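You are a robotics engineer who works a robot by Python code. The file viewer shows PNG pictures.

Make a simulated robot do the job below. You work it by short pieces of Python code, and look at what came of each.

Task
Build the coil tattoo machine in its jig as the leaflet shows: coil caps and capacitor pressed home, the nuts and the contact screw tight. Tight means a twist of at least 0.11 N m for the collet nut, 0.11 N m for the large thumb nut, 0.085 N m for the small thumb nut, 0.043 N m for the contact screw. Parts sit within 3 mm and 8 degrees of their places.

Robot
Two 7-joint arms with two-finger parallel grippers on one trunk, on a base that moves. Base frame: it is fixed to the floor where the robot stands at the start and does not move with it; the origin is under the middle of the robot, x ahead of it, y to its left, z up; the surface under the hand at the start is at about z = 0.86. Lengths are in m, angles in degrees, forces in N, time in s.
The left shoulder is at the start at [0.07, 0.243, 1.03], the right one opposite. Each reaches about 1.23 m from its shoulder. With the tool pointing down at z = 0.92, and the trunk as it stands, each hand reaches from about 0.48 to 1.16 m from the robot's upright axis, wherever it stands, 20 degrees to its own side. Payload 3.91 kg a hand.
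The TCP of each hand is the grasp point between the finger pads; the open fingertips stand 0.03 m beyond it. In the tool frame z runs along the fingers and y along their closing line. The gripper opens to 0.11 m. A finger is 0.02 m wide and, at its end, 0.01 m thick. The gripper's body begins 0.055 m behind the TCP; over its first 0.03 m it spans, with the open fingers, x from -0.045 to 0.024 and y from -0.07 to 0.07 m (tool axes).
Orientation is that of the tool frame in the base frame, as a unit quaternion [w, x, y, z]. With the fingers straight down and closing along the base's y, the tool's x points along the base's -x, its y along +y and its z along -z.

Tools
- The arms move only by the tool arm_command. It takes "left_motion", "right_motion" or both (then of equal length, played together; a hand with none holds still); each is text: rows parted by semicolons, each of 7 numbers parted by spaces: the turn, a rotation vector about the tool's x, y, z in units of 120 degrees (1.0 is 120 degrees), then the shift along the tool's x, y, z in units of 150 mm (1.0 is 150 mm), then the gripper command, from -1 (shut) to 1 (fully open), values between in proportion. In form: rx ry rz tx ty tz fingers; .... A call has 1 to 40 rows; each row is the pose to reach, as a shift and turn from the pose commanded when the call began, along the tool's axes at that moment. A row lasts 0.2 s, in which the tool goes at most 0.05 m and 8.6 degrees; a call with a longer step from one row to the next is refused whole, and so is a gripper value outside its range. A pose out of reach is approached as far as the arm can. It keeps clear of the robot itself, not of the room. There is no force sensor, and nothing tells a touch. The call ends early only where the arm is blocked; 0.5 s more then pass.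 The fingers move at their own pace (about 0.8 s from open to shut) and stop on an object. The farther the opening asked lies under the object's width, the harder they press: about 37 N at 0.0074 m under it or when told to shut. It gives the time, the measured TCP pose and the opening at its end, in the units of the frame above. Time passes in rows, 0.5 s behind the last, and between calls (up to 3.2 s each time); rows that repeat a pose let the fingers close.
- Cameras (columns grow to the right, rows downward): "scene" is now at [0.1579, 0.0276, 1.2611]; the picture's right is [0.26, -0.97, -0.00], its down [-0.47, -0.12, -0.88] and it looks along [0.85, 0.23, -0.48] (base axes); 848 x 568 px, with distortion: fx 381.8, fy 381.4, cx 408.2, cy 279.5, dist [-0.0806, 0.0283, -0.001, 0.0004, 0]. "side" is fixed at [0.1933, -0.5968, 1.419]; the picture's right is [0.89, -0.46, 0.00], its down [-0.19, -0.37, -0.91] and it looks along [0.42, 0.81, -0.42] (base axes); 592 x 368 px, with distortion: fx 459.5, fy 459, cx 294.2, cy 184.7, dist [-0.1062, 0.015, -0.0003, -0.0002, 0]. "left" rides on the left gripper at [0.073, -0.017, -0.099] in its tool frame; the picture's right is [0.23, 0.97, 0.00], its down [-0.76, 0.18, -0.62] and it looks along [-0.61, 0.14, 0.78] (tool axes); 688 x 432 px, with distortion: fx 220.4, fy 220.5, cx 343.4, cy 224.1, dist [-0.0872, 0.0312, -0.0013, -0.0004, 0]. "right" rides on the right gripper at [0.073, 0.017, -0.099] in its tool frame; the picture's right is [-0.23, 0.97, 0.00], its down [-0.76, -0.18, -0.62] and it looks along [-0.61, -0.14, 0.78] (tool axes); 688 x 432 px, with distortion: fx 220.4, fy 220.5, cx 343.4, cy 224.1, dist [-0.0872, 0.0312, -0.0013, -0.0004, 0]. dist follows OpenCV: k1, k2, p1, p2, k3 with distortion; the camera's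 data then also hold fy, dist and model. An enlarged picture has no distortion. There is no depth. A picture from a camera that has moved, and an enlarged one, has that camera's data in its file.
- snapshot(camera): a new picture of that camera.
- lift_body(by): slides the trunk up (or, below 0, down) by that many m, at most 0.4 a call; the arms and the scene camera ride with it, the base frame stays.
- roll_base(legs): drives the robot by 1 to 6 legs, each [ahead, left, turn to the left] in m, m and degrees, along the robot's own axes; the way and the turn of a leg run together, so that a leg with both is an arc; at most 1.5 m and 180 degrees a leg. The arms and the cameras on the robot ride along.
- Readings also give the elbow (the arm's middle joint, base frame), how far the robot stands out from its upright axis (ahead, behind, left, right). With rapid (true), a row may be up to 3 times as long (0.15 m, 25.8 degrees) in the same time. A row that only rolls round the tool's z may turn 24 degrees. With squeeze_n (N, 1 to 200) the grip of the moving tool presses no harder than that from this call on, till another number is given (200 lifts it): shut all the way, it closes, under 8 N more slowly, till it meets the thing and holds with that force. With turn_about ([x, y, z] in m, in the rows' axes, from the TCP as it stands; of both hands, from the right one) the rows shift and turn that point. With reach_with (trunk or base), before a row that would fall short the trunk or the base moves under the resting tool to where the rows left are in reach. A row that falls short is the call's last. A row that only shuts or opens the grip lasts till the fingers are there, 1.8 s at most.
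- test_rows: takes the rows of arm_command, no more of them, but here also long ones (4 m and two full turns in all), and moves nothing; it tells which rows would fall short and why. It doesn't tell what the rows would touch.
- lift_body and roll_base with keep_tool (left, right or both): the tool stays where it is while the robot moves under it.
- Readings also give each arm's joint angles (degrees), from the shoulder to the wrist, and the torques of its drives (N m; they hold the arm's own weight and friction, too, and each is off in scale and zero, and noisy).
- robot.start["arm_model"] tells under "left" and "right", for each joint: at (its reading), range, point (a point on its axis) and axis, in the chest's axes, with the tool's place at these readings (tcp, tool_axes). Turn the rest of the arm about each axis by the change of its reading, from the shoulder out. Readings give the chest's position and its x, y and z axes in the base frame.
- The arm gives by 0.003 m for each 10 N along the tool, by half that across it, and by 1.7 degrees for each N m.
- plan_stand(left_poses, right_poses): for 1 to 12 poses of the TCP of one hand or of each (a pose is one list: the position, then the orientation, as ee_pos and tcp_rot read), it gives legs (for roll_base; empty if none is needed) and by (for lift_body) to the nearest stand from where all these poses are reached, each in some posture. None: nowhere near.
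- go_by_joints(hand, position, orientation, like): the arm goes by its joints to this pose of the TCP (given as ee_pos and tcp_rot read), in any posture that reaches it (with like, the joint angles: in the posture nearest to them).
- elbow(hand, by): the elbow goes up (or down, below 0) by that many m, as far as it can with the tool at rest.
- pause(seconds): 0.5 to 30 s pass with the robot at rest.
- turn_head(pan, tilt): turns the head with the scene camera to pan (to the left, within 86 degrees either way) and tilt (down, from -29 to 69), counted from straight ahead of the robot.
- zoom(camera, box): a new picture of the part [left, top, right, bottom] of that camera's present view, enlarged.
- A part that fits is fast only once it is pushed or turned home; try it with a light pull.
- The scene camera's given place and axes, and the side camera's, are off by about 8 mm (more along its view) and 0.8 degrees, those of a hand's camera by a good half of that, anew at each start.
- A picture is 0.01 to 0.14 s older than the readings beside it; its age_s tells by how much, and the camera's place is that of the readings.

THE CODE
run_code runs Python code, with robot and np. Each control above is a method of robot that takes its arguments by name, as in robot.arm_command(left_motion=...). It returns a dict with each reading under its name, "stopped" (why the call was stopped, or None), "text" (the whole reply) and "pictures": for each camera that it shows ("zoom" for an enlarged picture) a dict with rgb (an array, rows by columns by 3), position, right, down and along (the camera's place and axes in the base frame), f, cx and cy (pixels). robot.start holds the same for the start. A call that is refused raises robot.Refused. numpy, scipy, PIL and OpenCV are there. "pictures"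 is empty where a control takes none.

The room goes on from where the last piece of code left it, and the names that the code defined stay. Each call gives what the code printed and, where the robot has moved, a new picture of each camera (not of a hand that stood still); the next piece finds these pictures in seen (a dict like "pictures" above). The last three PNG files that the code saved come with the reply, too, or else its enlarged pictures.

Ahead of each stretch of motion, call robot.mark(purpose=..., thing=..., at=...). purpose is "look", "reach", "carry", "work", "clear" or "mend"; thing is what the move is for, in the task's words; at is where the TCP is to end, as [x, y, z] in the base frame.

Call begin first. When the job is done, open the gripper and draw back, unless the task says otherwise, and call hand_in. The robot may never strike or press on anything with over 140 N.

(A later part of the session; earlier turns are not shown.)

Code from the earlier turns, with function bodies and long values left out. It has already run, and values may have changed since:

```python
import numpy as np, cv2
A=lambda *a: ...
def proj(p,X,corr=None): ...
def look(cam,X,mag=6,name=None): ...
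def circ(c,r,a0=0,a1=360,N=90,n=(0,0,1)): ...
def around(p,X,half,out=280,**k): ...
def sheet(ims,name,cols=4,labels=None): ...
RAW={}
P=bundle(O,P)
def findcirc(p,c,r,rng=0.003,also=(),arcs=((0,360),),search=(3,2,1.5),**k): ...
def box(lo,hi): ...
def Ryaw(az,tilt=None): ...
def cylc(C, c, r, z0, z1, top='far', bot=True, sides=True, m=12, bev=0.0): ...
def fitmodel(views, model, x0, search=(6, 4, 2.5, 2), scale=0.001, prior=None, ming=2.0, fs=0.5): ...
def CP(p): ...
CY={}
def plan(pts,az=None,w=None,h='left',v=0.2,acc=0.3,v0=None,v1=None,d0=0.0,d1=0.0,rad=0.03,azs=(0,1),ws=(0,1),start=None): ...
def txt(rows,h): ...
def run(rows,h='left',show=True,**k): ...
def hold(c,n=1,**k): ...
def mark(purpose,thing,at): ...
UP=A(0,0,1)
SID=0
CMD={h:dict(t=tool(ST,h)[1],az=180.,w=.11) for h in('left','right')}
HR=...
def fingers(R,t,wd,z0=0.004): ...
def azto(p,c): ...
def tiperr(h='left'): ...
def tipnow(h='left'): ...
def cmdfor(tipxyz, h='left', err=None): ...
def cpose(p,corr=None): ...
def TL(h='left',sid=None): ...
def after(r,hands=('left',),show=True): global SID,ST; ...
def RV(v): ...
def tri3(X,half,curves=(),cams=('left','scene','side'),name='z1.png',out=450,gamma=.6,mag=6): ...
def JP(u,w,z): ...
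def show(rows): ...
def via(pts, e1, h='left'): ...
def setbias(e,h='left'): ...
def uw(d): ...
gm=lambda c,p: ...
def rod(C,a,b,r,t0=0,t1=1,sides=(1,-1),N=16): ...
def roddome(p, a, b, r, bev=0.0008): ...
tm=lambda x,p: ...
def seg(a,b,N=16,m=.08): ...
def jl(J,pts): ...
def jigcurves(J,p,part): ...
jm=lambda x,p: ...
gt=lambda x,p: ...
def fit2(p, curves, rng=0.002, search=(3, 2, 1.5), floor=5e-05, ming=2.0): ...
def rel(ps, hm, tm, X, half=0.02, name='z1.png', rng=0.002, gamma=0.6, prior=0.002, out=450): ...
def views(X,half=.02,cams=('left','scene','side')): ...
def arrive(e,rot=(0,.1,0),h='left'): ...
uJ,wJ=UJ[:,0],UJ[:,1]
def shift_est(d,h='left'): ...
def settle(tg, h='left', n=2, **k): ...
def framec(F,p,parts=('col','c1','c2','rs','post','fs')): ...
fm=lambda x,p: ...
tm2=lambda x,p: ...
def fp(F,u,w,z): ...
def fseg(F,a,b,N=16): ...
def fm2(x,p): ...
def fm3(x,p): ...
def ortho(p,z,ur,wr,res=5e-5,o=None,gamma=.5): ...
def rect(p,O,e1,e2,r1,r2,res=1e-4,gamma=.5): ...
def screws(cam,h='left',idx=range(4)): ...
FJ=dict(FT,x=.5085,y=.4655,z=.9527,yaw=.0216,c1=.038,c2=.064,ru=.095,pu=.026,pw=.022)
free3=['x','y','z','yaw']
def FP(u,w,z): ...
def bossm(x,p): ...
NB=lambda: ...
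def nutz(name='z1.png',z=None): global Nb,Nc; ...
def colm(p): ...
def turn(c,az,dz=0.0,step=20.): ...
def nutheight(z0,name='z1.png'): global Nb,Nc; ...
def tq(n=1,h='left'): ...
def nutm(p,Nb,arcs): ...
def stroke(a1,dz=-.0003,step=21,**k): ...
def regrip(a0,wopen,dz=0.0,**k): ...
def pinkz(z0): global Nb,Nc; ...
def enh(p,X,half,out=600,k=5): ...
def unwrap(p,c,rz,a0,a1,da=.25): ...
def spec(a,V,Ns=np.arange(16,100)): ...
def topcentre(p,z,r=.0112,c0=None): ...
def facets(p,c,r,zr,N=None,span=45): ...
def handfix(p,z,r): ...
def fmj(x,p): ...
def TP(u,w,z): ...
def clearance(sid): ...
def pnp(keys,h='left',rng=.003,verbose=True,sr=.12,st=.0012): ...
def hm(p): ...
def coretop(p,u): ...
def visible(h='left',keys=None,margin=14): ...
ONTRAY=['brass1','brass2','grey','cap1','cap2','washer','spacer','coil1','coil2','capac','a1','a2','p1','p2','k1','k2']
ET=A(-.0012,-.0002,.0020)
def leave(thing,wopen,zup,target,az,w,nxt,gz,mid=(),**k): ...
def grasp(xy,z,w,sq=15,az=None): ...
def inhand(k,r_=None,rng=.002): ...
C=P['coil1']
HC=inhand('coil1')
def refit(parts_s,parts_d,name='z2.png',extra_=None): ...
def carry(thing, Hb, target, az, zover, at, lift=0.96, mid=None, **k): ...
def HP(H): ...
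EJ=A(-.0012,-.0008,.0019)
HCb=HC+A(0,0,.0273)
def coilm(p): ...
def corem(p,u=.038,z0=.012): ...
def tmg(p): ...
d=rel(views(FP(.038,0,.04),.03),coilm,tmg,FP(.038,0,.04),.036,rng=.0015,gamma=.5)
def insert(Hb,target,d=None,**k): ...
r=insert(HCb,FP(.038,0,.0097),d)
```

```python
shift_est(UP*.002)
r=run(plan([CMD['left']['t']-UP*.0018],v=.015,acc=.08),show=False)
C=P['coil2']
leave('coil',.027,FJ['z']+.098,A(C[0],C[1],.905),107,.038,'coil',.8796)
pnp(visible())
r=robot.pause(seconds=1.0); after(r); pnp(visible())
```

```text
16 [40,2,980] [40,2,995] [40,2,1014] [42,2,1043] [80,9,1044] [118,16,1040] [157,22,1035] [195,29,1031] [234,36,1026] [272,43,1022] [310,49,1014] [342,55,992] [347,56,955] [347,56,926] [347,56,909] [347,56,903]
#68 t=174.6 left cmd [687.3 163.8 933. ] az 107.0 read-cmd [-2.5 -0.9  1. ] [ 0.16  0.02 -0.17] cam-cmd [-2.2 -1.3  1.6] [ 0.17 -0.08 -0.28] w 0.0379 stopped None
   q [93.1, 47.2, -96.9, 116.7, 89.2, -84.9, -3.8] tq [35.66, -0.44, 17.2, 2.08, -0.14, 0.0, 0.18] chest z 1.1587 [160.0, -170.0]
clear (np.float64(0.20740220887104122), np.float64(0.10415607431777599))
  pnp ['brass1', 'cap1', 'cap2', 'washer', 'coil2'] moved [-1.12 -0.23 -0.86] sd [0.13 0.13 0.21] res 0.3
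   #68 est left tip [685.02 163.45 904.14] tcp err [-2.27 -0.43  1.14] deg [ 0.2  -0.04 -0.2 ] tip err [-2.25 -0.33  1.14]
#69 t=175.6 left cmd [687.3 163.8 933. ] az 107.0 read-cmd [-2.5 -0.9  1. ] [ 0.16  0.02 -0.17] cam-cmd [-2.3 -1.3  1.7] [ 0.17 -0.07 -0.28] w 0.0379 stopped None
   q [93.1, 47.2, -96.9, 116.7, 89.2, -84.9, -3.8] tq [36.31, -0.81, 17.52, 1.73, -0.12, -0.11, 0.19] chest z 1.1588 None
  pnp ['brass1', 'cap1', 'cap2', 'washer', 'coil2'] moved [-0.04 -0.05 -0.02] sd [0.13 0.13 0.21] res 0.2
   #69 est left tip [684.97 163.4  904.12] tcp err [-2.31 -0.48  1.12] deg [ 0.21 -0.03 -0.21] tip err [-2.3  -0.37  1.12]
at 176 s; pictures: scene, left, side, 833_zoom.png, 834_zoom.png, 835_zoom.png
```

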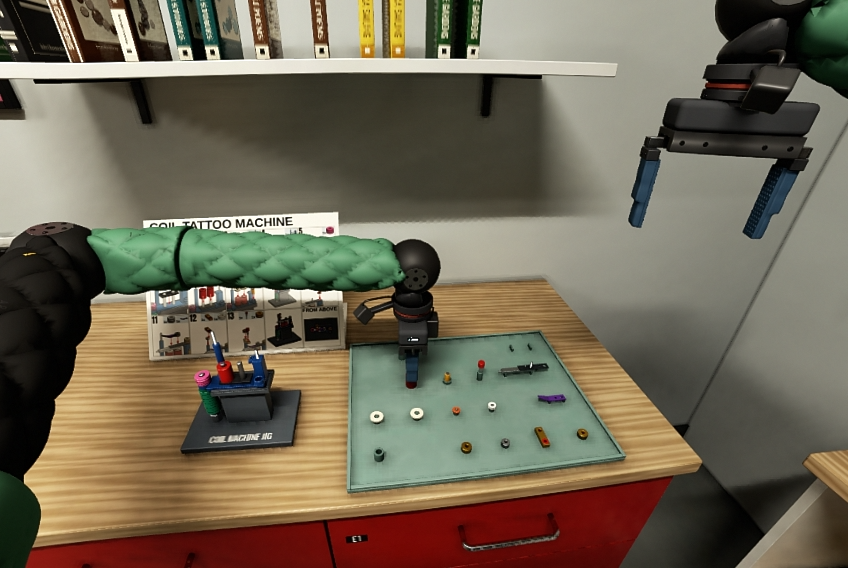

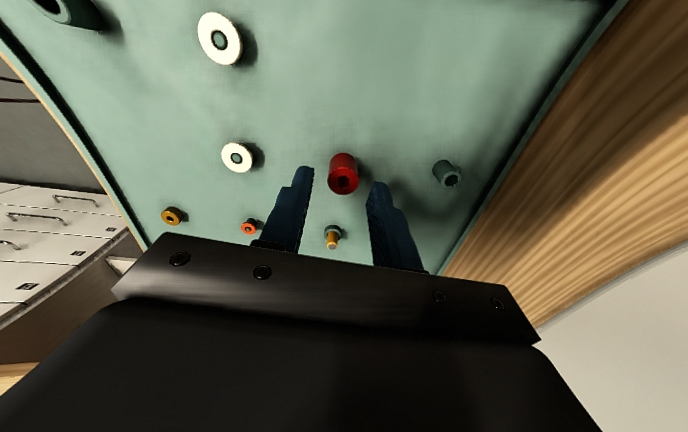

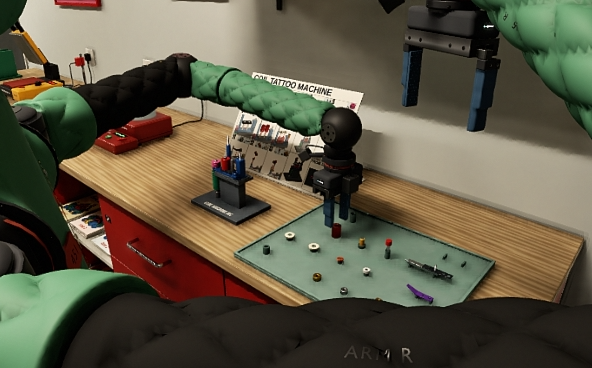

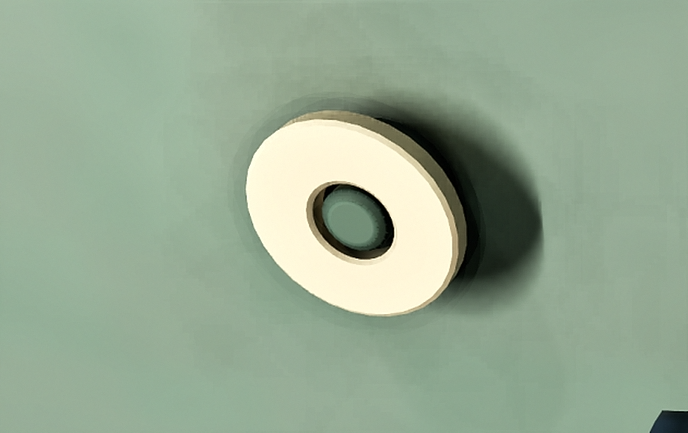

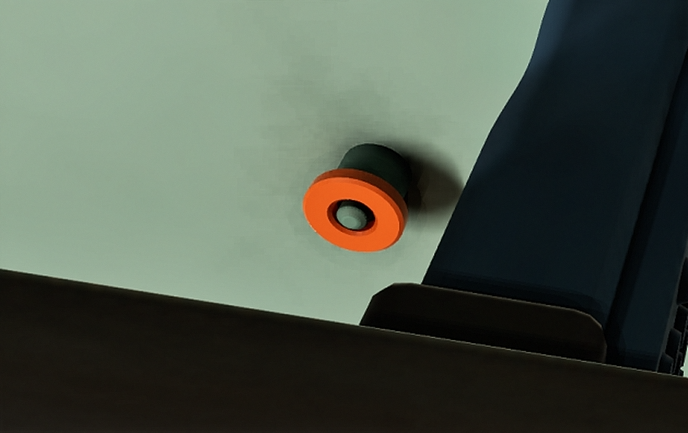

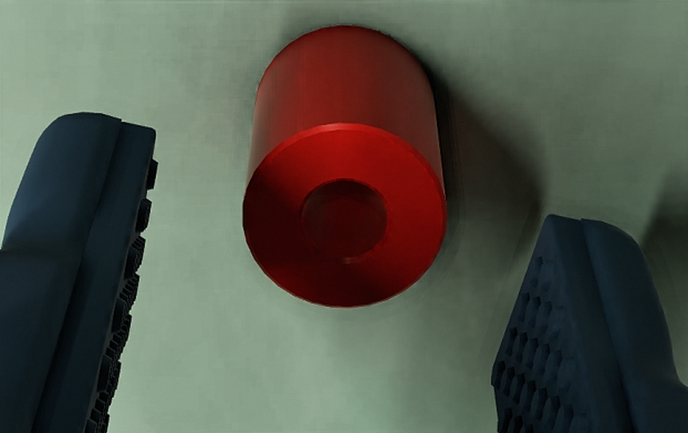

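```python
r=grasp(P['coil2'],.8796,.032); ONTRAY.remove('coil2'); assert .0195<r['left_grip_width']<.023
pnp(visible()); HC=inhand('coil2'); HCb=HC+A(0,0,.0273)
EJ=A(-.0012,-.0003,.0015)
carry('coil',HCb,FP(.064,0,.047),107,.080,FP(.064,0,.0097),mid=[FP(.17,0,.084),FP(.067,0,.082)])
def tmg(p):
    c=corem(p,.064) if p['cam']=='scene' else rod(CP(p),FP(.064,0,.026),FP(.064,0,.038),.004) if p['cam']=='side' else []
    return c+roddome(p,None,FP(.038,0,FJ['zc']),.004)+(rod(CP(p),FP(.038,0,.039),FP(.038,0,.043),.004,N=8) if p['cam']=='left' else [])
d=rel(views(FP(.058,0,.04),.03),coilm,tmg,FP(.058,0,.04),.036,rng=.002,gamma=.5)
print('coil bottom',uw(HP(HCb)+d-FP(.064,0,0)))
```

```text
#70 t=177.8 left cmd [688.4 163.9 908.5] az 107.0 read-cmd [-0.9 -0.1  4.2] [-0.25  0.04 -0.17] cam-cmd [-1.4 -1.2  1.3] [-0.19  0.13 -0.32] w 0.0211 stopped None
   q [91.3, 47.2, -97.3, 116.1, 87.7, -83.5, -4.2] tq [36.28, -0.21, 18.07, 2.46, -0.09, -0.05, 0.14] chest z 1.1587 [160.0, -170.0]
  pnp ['cap1', 'cap2'] moved [ 0.71 -0.13  1.4 ] sd [0.17 0.2  0.34] res 0.1
   #70 est left tip [686.71 163.22 881.  ] tcp err [-1.6  -0.61  2.52] deg [-0.21  0.09 -0.24] tip err [-1.65 -0.72  2.52]
in hand coil2 [-0.13  0.03 16.21] 4.62 0.15
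16 [348,57,884] [348,57,894] [348,57,912] [342,55,940] [319,48,968] [288,38,988] [256,28,1005] [224,18,1021] [190,9,1036] [154,2,1046] [117,1,1048] [86,1,1048] [69,1,1040] [66,1,1029] [65,1,1018] [65,1,1012]
#71 t=182.0 left cmd [ 532.   406.2 1042.5] az 107.0 read-cmd [-1.   0.3  1.6] [ 0.07  0.09 -0.17] cam-cmd [0.9 0.3 1. ] [-0.05 -0.03 -0.29] w 0.0211 stopped None
   q [99.3, 81.2, -89.3, 132.6, 97.4, -96.2, -21.4] tq [16.75, -4.84, 15.79, -0.54, 0.01, -0.15, 0.19] chest z 1.1602 [150.0, -190.0]
  left: held [-0.06 -0.18] rms 0.40 inl 0.45 fixed [-0.96  0.93] rms 0.31 inl 0.81 resid [-0.07 -0.12] sd [0.08 0.08]
  scene: held [-0.77 -0.7 ] rms 0.29 inl 0.63 fixed [ 0.03 -0.12] rms 0.28 inl 0.76 resid [ 0.15 -0.11] sd [0.09 0.1 ]
  side: held [-0.04 -0.53] rms 0.31 inl 0.72 fixed [ 0.2  -0.02] rms 0.22 inl 0.84 resid [-0.03 -0.05] sd [0.12 0.12]
  rel (u,w,z) [-1.22  0.79 -0.07] sd [0.06 0.07 0.08]
coil bottom [-1.22  0.79 46.93]
at 182 s; pictures: scene, left, side, z1.png
```

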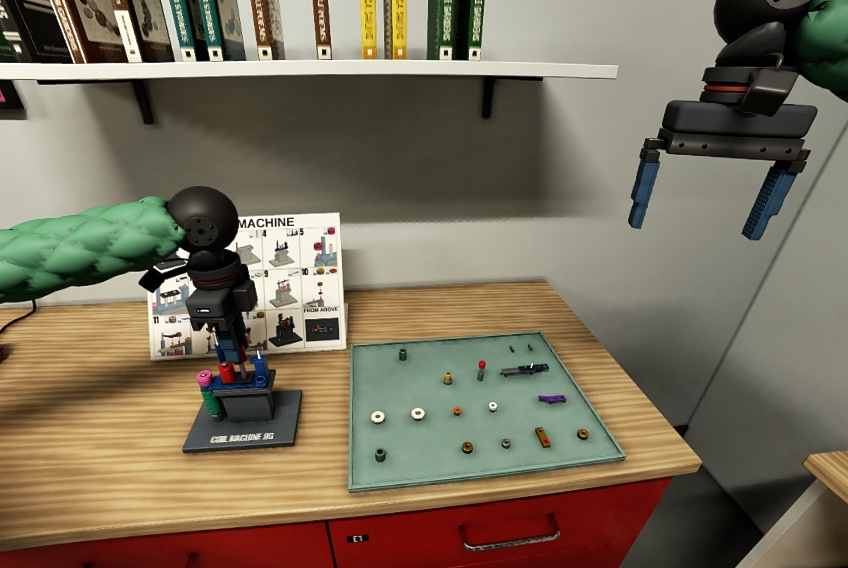

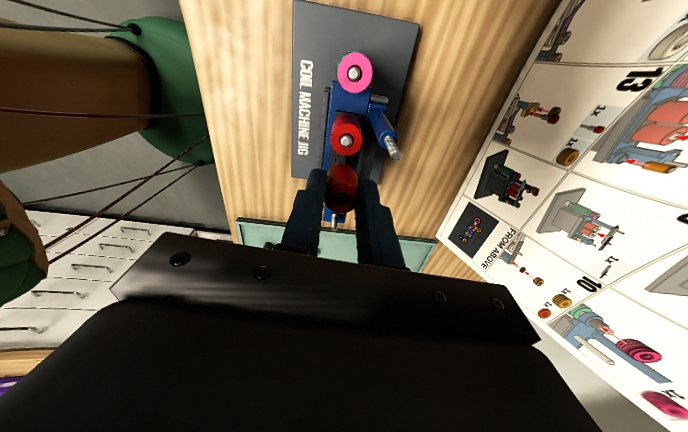

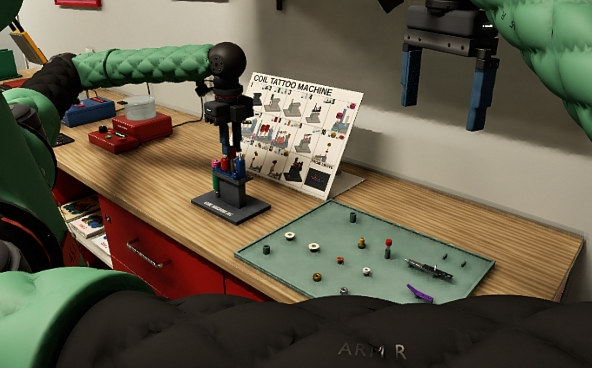

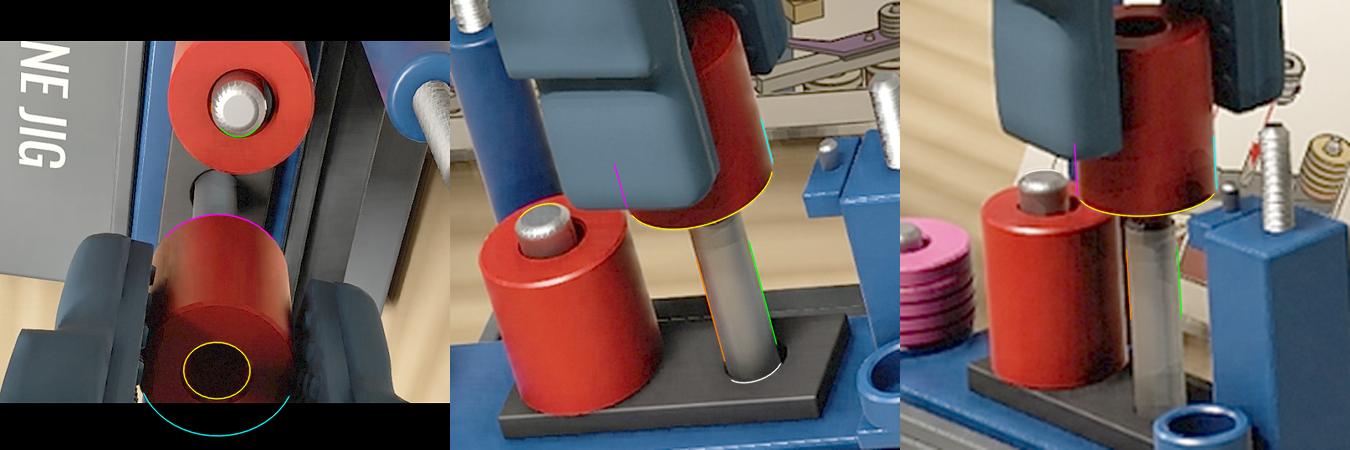

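```python
EM=A(-.0008,-.0004,.0022)
def insert(Hb,target,d=None,eng=.007,mix=.6,**k):
    if d is not None: shift_est(d)
    tg=tipnow()+(A(target)-HP(Hb)); kw=dict(v=.035,acc=.1,v0=.012,d0=.006,v1=.015,d1=.003); kw.update(k)
    c=CMD['left']; t1=cmdfor(tg); mid=dict(c,t=A(t1[0],t1[1],c['t'][2])); e=tiperr(); L=c['t'][2]-t1[2]
    e2=e+(EM-e)*mix*min(1,max(0,L-eng)/.02); pts=[cmdfor(tg,err=e2)]
    if L>eng+.003: pts=[mid['t']-UP*eng]+pts
    r=run(hold(mid,2)+plan(pts,start=mid,rad=.002,**kw)); setbias(e2); return r
r=insert(HCb,FP(.064,0,.0100),d)
ps=tri3(FP(.058,0,.025),.032,lambda p: coilm(p),gamma=.5)
```

```text
#72 t=184.3 left cmd [ 531.6  405.7 1005.1] az 107.0 read-cmd [ 0.6 -1.2  2.8] [ 0.07  0.09 -0.17] cam-cmd [-0.1 -0.1  2.3] [-0.06  0.06 -0.26] w 0.0211 stopped None
   q [97.5, 81.6, -92.4, 133.3, 93.9, -92.7, -21.4] tq [16.66, -3.65, 15.42, 0.77, -0.24, -0.04, 0.19] chest z 1.1607 [150.0, -190.0]
at 184 s; pictures: scene, left, side, z1.png
```

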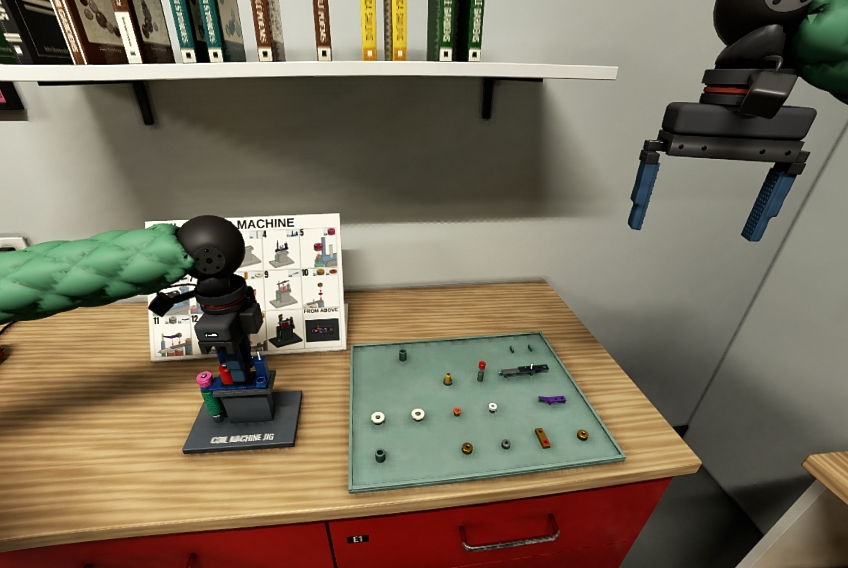

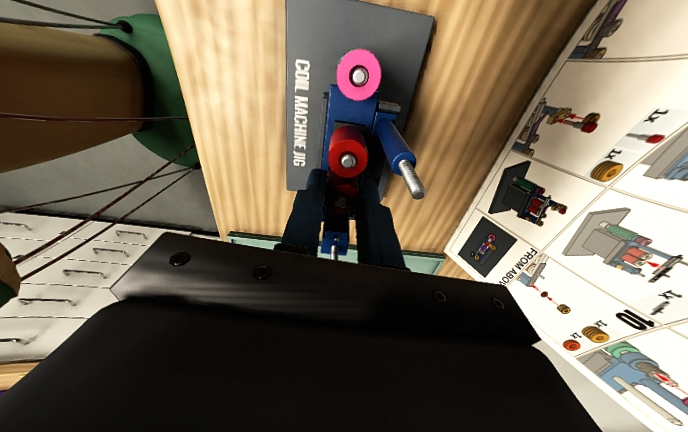

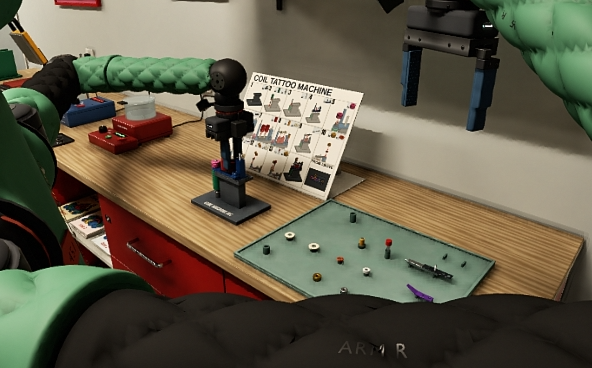

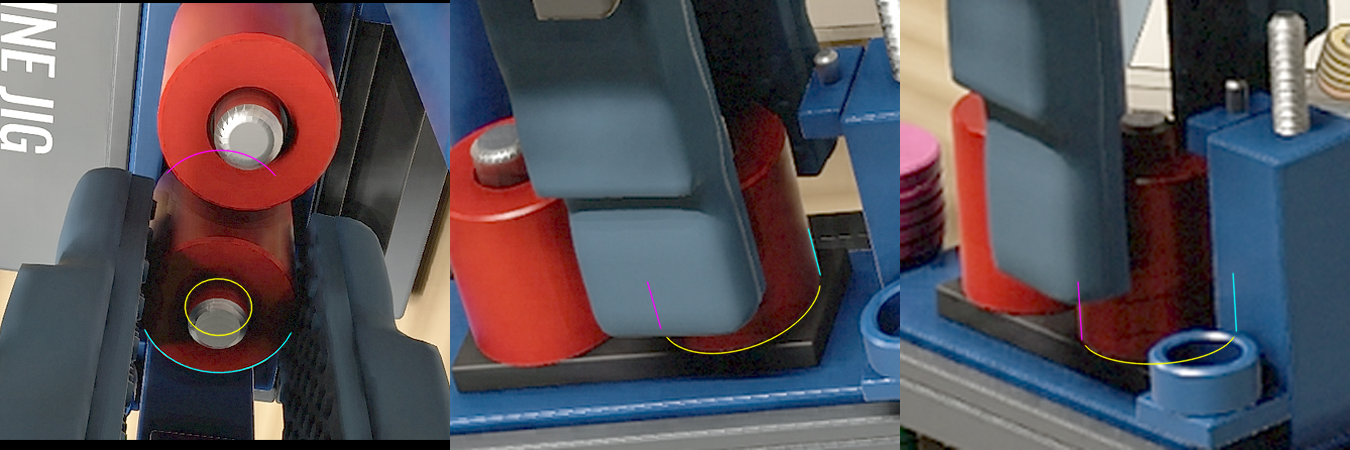

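```python
def leave(thing,wopen,zup,target,az,w,nxt,gz,mid=(),**k):
    mark('clear',thing,A(*CMD['left']['t'][:2],zup+.03))
    if wopen: run(hold(CMD['left'],1,w=wopen),show=False,squeeze_n=15)
    a=tipnow(); b=A(target); pts=[A(a[0],a[1],zup)]+list(mid)+[A(b[0],b[1],max(b[2]+.06,min(zup,b[2]+.11))),b]
    L=sum(np.linalg.norm(q-p) for p,q in zip([a]+pts,pts)); f0=(zup-a[2])/L
    rows=plan(via(pts,ET),az=az,w=w,v0=.08,d0=.025,v1=.06,d1=.02,rad=[.012]+[.04]*(len(mid)+1),azs=(f0,.86),ws=(f0,.85),**k); show(rows)
    t=robot.test_rows(left_motion=txt(rows,'left'))['text']; assert 'every row' in t,t
    mark('reach',nxt,A(b[0],b[1],gz+.03))
    r=run(rows); arrive(ET,(0,.1,0)); print('clear',clearance(SID)[1:]); return r
def grasp(xy,z,w=None,sq=15,az=None):
    tg=A(xy[0],xy[1],z)
    rows=plan([cmdfor(tg)],az=az,w=w,v=.02,acc=.1); rows+=hold(rows[-1],1)+hold(rows[-1],1,w=0.0)
    return run(rows,squeeze_n=sq)
ET=A(-.0013,-.0003,.0021)
C=P['cap1']; print(C,CY['cap1'])
gz=C[2]-.0029
leave('coil',.028,FJ['z']+.088,A(C[0],C[1],gz+.0025),91,.036,'coil cap',gz,mid=[FP(.13,-.02,.085)])
pnp(visible())
R_,t_=TL()
ps=tri3(C,.025,lambda p: fingers(R_,t_,.036)+cylc(CP(p),C,.0111,C[2]-.0035,C[2]+.0004),gamma=.6)
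```

```text
[0.586  0.1991 0.8787] [0.5862 0.1991 0.0111 0.8758 0.8794]
15 [65,0,980] [65,0,994] [65,0,1012] [71,-1,1036] [106,-12,1037] [142,-18,1030] [178,-21,1020] [213,-22,1008] [247,-23,992] [273,-24,965] [277,-24,931] [277,-24,907] [277,-24,893] [277,-24,882] [277,-24,876]
#74 t=188.5 left cmd [587.3 199.4 906.2] az 91.0 read-cmd [-0.9  0.4  3.2] [0.   0.   0.05] cam-cmd [-0.5 -0.3  2.6] [-0.07  0.04  0.01] w 0.0353 stopped None
   q [91.4, 55.3, -98.3, 129.6, 85.7, -83.9, -14.5] tq [30.28, 0.22, 15.94, 2.83, 0.0, -0.12, 0.14] chest z 1.1573 [150.0, -180.0]
clear (np.float64(0.25887366639302184), np.float64(0.08697926017659557))
  pnp ['cap1'] moved [ 0.1  -0.27  1.09] sd [0.17 0.43 0.76] res 0.1
   #74 est left tip [586.1  198.8  879.41] tcp err [-1.14 -0.57  3.19] deg [-0.04  0.02  0.03] tip err [-1.16 -0.59  3.19]
at 189 s; pictures: scene, left, side, z1.png
```

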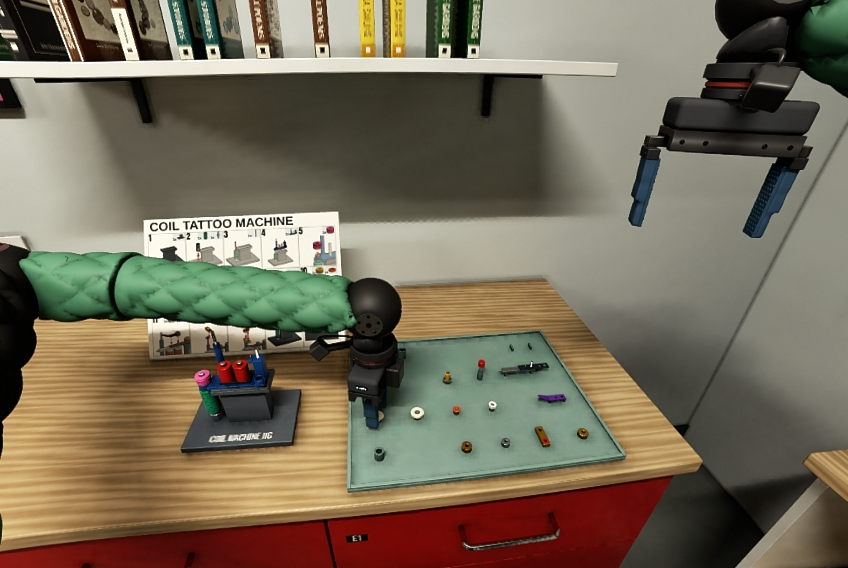

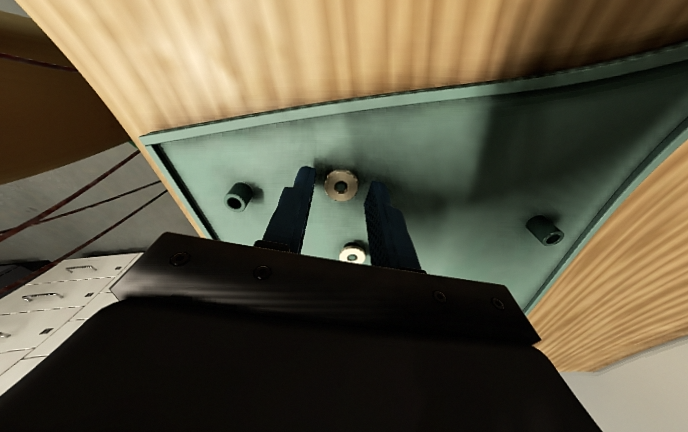

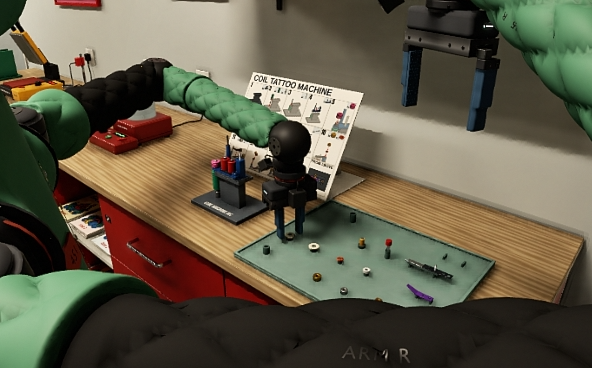

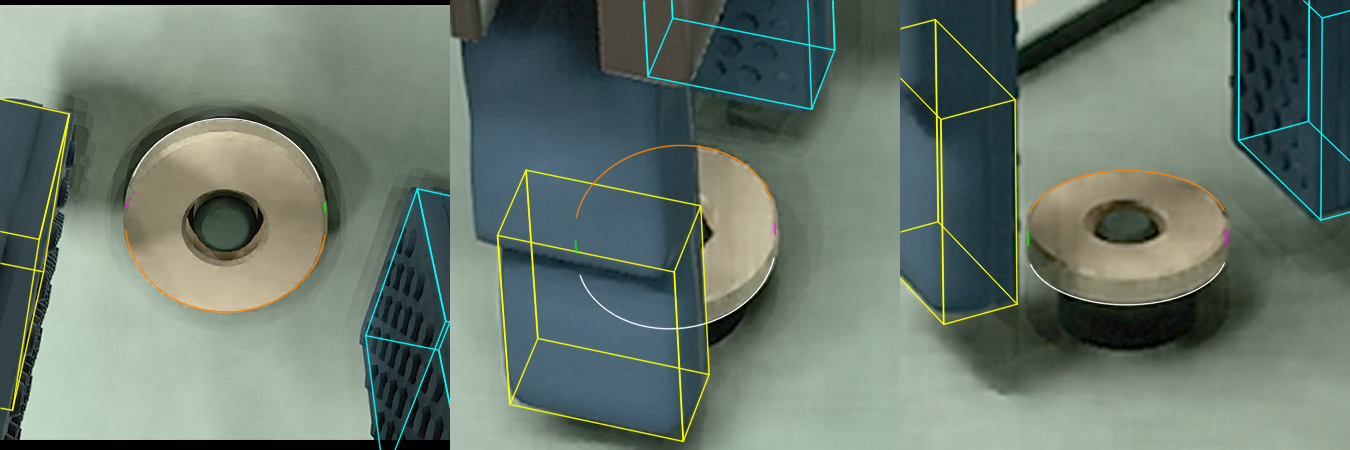

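```python
r=grasp(C,gz,.030,sq=30); ONTRAY.remove('cap1'); assert .0195<r['left_grip_width']<.0235
HK=inhand('cap1'); HKb=HK+A(0,0,.0035)
R_,t_=TL()
ps=tri3(C,.025,lambda p: fingers(R_,t_,r['left_grip_width'])+cylc(CP(p),C,.0111,C[2]-.0035,C[2]+.0004),gamma=.6,name='z3.png')
vc=[look(c,FP(.051,0,.03)) for c in('scene','side')]
def coils(x,p):
    c=[]
    for i,u in enumerate((.038,.064)):
        o=FP(u+x[2*i],x[2*i+1],x[4]); az=azto(p,o); c+=[circ(o-UP*.0002,.0108,az+110,az+150,10),circ(o-UP*.0002,.0108,az+210,az+250,10),circ(o-UP*.0005,.00455,az-70,az+70,20)]+rod(CP(p),o-UP*.015,o,.0109,0,.9,sides=(-1,) if i==0 else (1,))
    return c+framec(FJ,p,('rs','fs'))
x,e=fitmodel(vc,coils,[0,0,0,0,.038],search=(4,2),prior=[.001]*5); print('coils',x*1e3,e); ZCOIL=x[4]
sheet([around(p,FP(.051,0,.03),.035,500,curves=coils(x,p),gamma=.7) for p in vc],'z2.png')
carry('coil cap',HKb,FP(.038,0,.0465),FJ['yaw']*1e3+69.5,.080,FP(.038,0,.038),mid=[FP(.13,-.022,.078),FP(.044,-.004,.074)])
def capm(p):
    T=HP(HK); B=HP(HKb); az=azto(p,T)
    if p['cam']=='left': return [circ(T,.00438,N=40),circ(T+UP*.0003,.011,az+115,az+245,24),circ(B+UP*.0003,.011,az-60,az+60,24)]
    if p['cam']=='scene': return [circ(T,.00438,az+20,az+170,20),circ(T+UP*.0003,.011,az+105,az+160,14),circ(B+UP*.0003,.011,az+15,az+75,16)]
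    return [circ(T,.00438,N=30),circ(T+UP*.0003,.011,az+130,az+235,20),circ(B+UP*.0003,.011,az-55,az+70,24)]
def tmg(p):
    if p['cam']=='left': return rod(CP(p),FP(.026,.022,.035),FP(.026,.022,.064),.0055)+rod(CP(p),FP(.026,.022,.069),FP(.026,.022,.087),.00245)+[circ(FP(0,0,.0215),.0112,N=40)]
    return roddome(p,None,FP(.064,0,FJ['zc']),.004)+rod(CP(p),FP(.064,0,.039),FP(.064,0,.0428),.004,N=6)+framec(FJ,p,('rs',))
d=rel(views(FP(.033,0,.044),.04),capm,tmg,FP(.04,0,.044),.04,rng=.002,gamma=.6)
print('cap bottom',uw(HP(HKb)+d-FP(.038,0,0)))
```

```text
#75 t=190.8 left cmd [587.1 199.7 902.6] az 91.0 read-cmd [0.5 0.3 1. ] [ 0.    0.   -0.03] cam-cmd [-1.1  0.4  1.2] [-0.1   0.08  0.01] w 0.0213 stopped None
   q [91.0, 55.5, -98.4, 129.6, 85.1, -83.7, -14.6] tq [30.07, -0.35, 15.36, 2.56, -0.01, 0.07, 0.23] chest z 1.1573 [150.0, -180.0]
in hand cap1 [-0.92  0.03 27.1 ] 4.48 0.26
coils [ 0.4912 -0.3235 -0.3897 -0.1889 38.4793] [(0.37, 1.0), (0.36, 0.92)]
14 [277,-24,878] [277,-24,889] [277,-24,909] [271,-24,939] [246,-23,968] [213,-23,989] [178,-22,1006] [141,-19,1020] [103,-15,1028] [71,-8,1028] [50,-4,1024] [42,-1,1016] [39,1,1005] [38,1,999]
#76 t=194.5 left cmd [ 522.5  431.2 1029.1] az 91.0 read-cmd [-2.8  0.4  1.3] [0.   0.   0.01] cam-cmd [-2.4  0.4  1.5] [0.   0.09 0.03] w 0.0213 stopped None
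   q [98.7, 84.7, -90.5, 133.1, 95.9, -95.3, -40.4] tq [15.07, -5.01, 15.56, 0.07, -0.03, -0.15, 0.22] chest z 1.1617 [130.0, -210.0]
  left: held [-0.01  0.06] rms 0.47 inl 0.53 fixed [0.59 1.1 ] rms 0.37 inl 0.52 resid [-0.01 -0.02] sd [0.11 0.13]
  scene: held [-1.67 -0.17] rms 0.39 inl 0.62 fixed [0.07 0.24] rms 0.28 inl 0.76 resid [ 0.03 -0.09] sd [0.11 0.11]
  side: held [-1.93 -0.97] rms 0.38 inl 0.61 fixed [-0.33 -0.2 ] rms 0.36 inl 0.66 resid [-0.2   0.14] sd [0.21 0.15]
  rel (u,w,z) [-1.63 -0.38  0.69] sd [0.09 0.09 0.1 ]
cap bottom [-1.63 -0.38 47.19]
at 194 s; pictures: scene, left, side, z3.png, z2.png, z1.png
```

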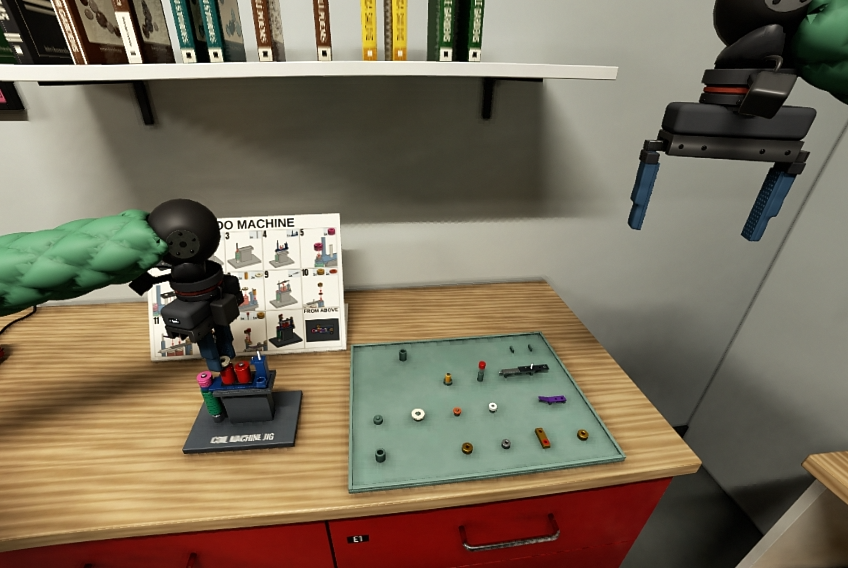

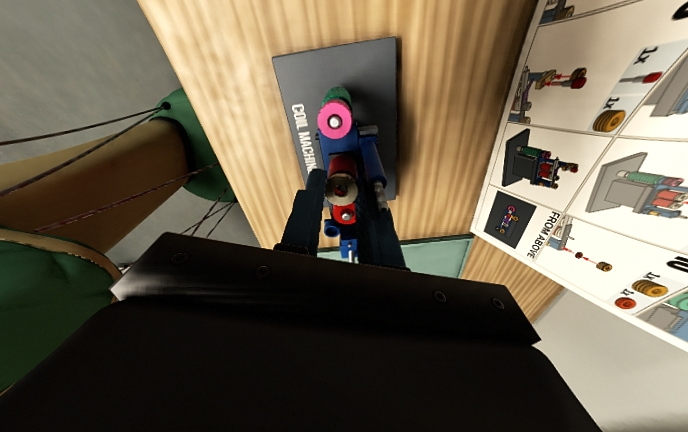

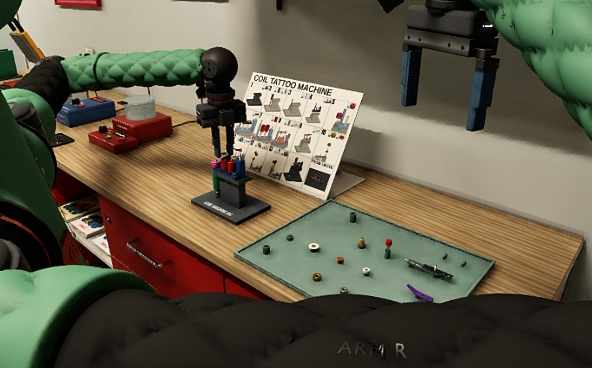

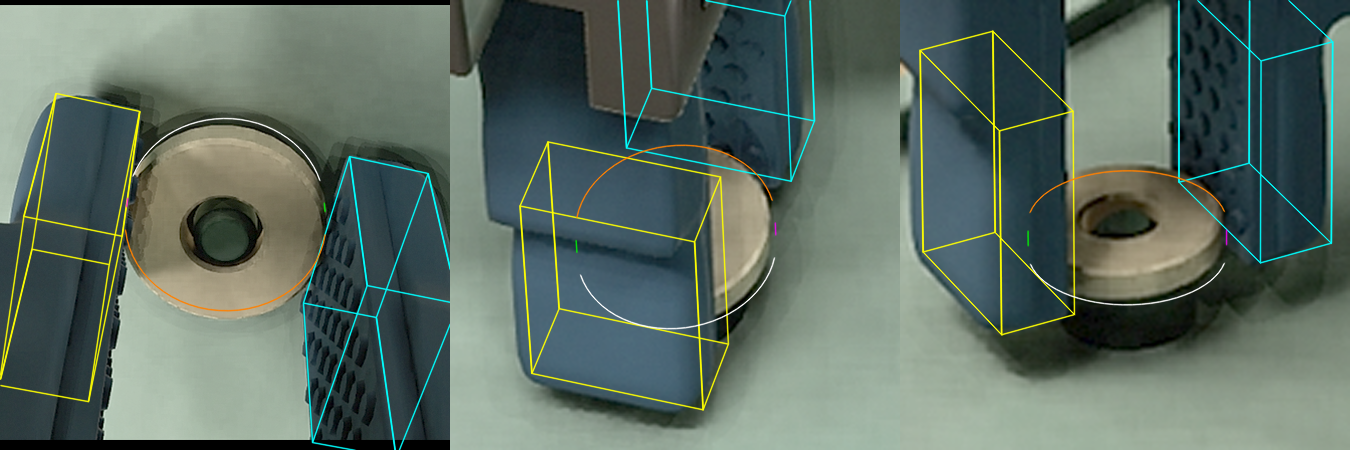

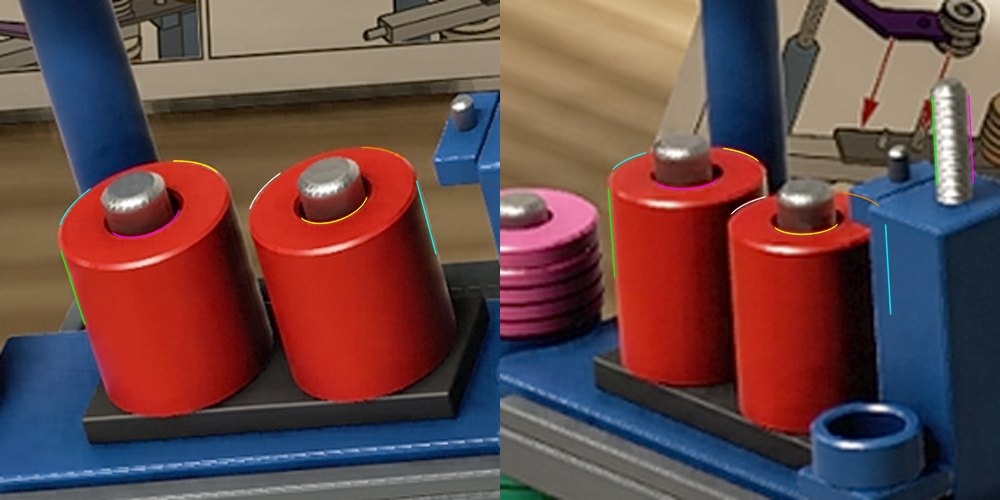

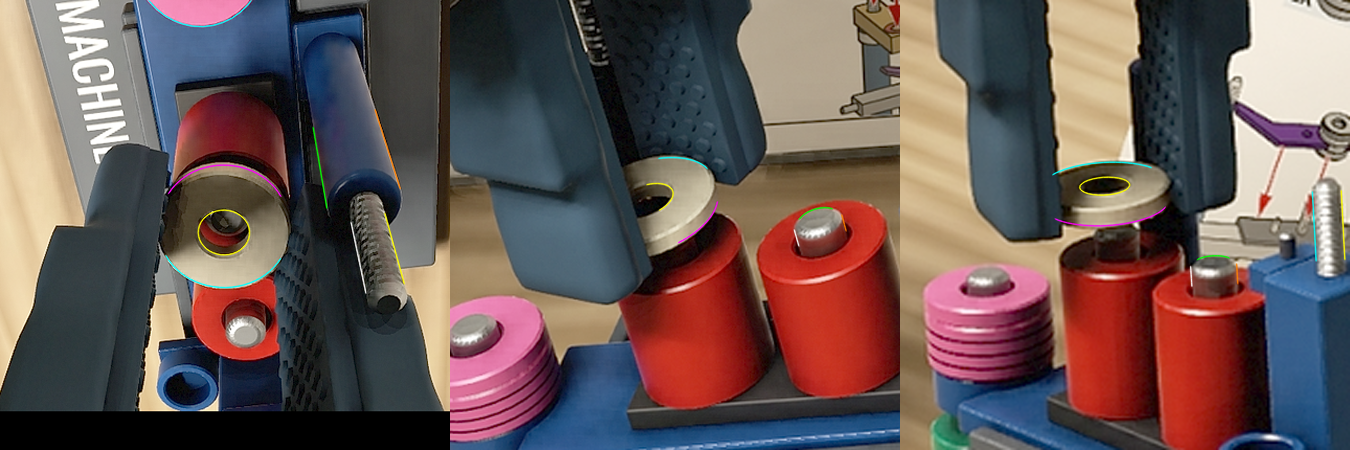

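```python
shift_est(d)
def discfit(ps,T0,ri,ro,th,arcs,name='z1.png',half=.02):
    def m(x,p):
        n=A(0,0,1)+uJ*x[3]*50+wJ*x[4]*50; n/=np.linalg.norm(n); T=T0+x[:3]+(x[5:8] if p['cam']=='left' else 0); az=azto(p,T); a=arcs[p['cam']]; c=[]
        for k,(rr,dz) in zip('itb',((ri,0),(ro,.0003),(ro,-th+.0003))):
            for a0,a1 in a.get(k,[]): c.append(circ(T+n*dz,rr,az+a0,az+a1,max(8,int((a1-a0)/5)),n))
        return c
    x,e=fitmodel(list(ps.values()),m,np.zeros(8),search=(5,3,2,1.5),prior=[.002]*5+[.0005]*3); print('disc shift',uw(x[:3]),'lean toward u,w (deg)',np.degrees(x[3:5]*50).round(1),e)
    sheet([around(p,T0,half,450,curves=m(x,p),gamma=.6) for p in ps.values()],name); return x
ps=views(HP(HK),.02)
x=discfit(ps,HP(HK),.00438,.011,.0035,{'left':{'i':[(0,360)],'t':[(100,260)],'b':[(-70,70)]},'scene':{'i':[(10,170)],'t':[(100,175)],'b':[(10,80)]},'side':{'i':[(0,360)],'t':[(110,240)],'b':[(-55,75)]}})
```

```text
disc shift [ 0.29 -1.    0.49] lean toward u,w (deg) [-0.8 -2.3] [(0.44, 0.98), (0.18, 1.0), (0.26, 0.96)]
at 194 s; pictures: z1.png
```

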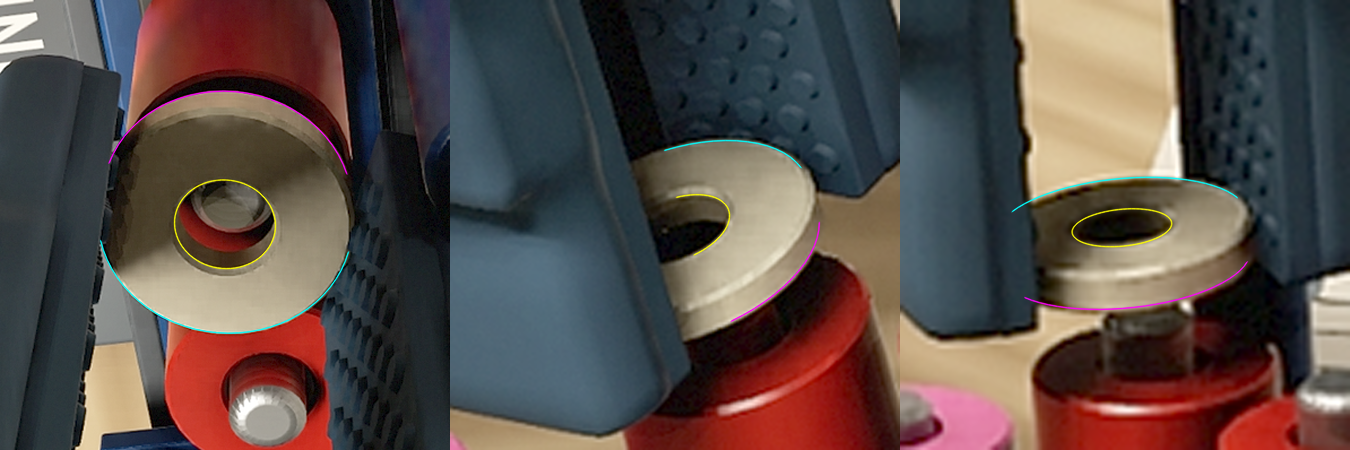

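```python
def tmg2(p):
    if p['cam']=='left':
        c=FP(.038,0,FJ['zc']); az=azto(p,c); return [circ(c,.0029,az+60,az+300,24),circ(FP(.064,0,FJ['zc']),.0029,N=24)]
    return tmg(p)
d=rel(views(FP(.045,0,.044),.025),capm,tmg2,FP(.045,0,.044),.028,rng=.001,gamma=.6)
print('cap bottom',uw(HP(HKb)+d-FP(.038,0,0)))
```

```text
left: held [0.03 0.12] rms 0.52 inl 0.56 fixed [-0.57  0.26] rms 0.46 inl 0.68 resid [0.13 0.09] sd [0.09 0.09]
  scene: held [0.06 0.19] rms 0.36 inl 0.66 fixed [0.05 0.26] rms 0.26 inl 0.78 resid [-0.08  0.07] sd [0.1 0.1]
  side: held [-0.44 -0.05] rms 0.38 inl 0.61 fixed [-0.31 -0.22] rms 0.38 inl 0.63 resid [-0.45  0.12] sd [0.22 0.17]
  rel (u,w,z) [-0.08  0.47 -0.21] sd [0.07 0.08 0.09]
cap bottom [-1.71  0.09 46.98]
at 194 s; pictures: z1.png
```

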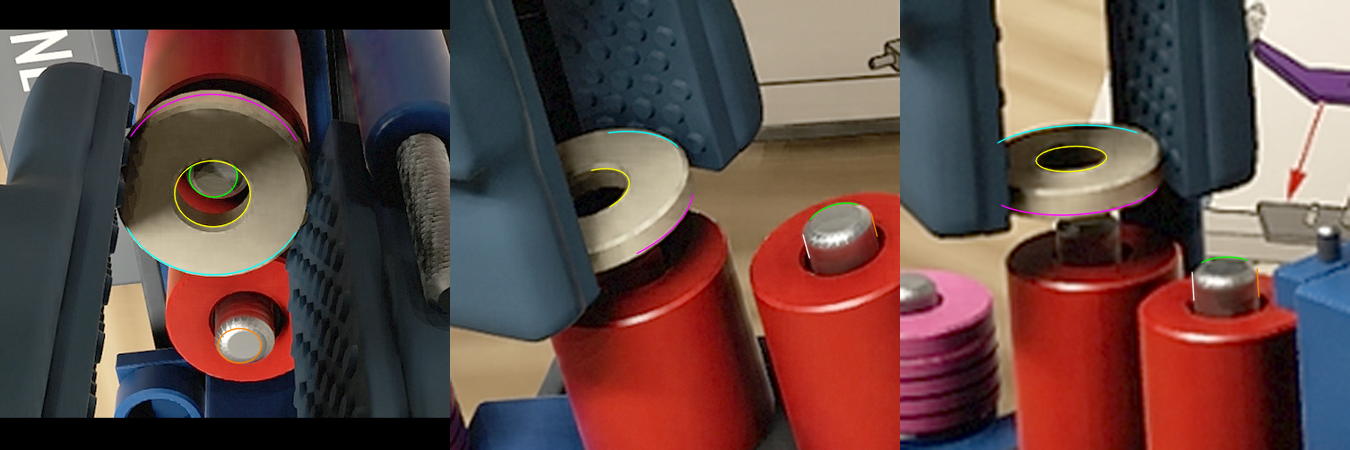

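```python
r=insert(HKb,FP(.038,0,.0380),d*.6,v=.012)
def capz(u=.038):
    d=rel(views(FP(.045,0,.042),.025,('scene','side')),capm,tmg,FP(.045,0,.04),.024,rng=.003,gamma=.6,prior=.002,out=550)
    print('cap bottom',uw(HP(HKb)+d-FP(u,0,0))); tri3(FP(u,0,.04),.02,cams=('left',),name='z2.png'); return d
d=capz()
```

```text
#77 t=196.1 left cmd [ 523.1  429.8 1020. ] az 91.0 read-cmd [-1.5 -0.5  1.9] [-0.    0.16  0.09] cam-cmd [-1.1 -1.   3.2] [-0.09  0.28  0.03] w 0.0213 stopped None
   q [97.9, 84.4, -90.7, 132.9, 95.3, -94.7, -40.2] tq [12.57, -5.02, 13.38, -0.04, -0.51, 0.72, 0.15] chest z 1.1602 [130.0, -210.0]
  scene: held [ 0.36 -1.43] rms 0.36 inl 0.66 fixed [0.04 0.24] rms 0.24 inl 0.81 resid [ 0.03 -0.1 ] sd [0.1 0.1]
  side: held [ 0.21 -1.53] rms 0.40 inl 0.59 fixed [-0.35 -0.48] rms 0.40 inl 0.61 resid [-0.33  0.27] sd [0.23 0.18]
  rel (u,w,z) [0.27 1.05 1.17] sd [0.21 0.34 0.27]
cap bottom [ 0.27  1.05 39.17]
at 196 s; pictures: scene, left, side, z1.png, z2.png
```

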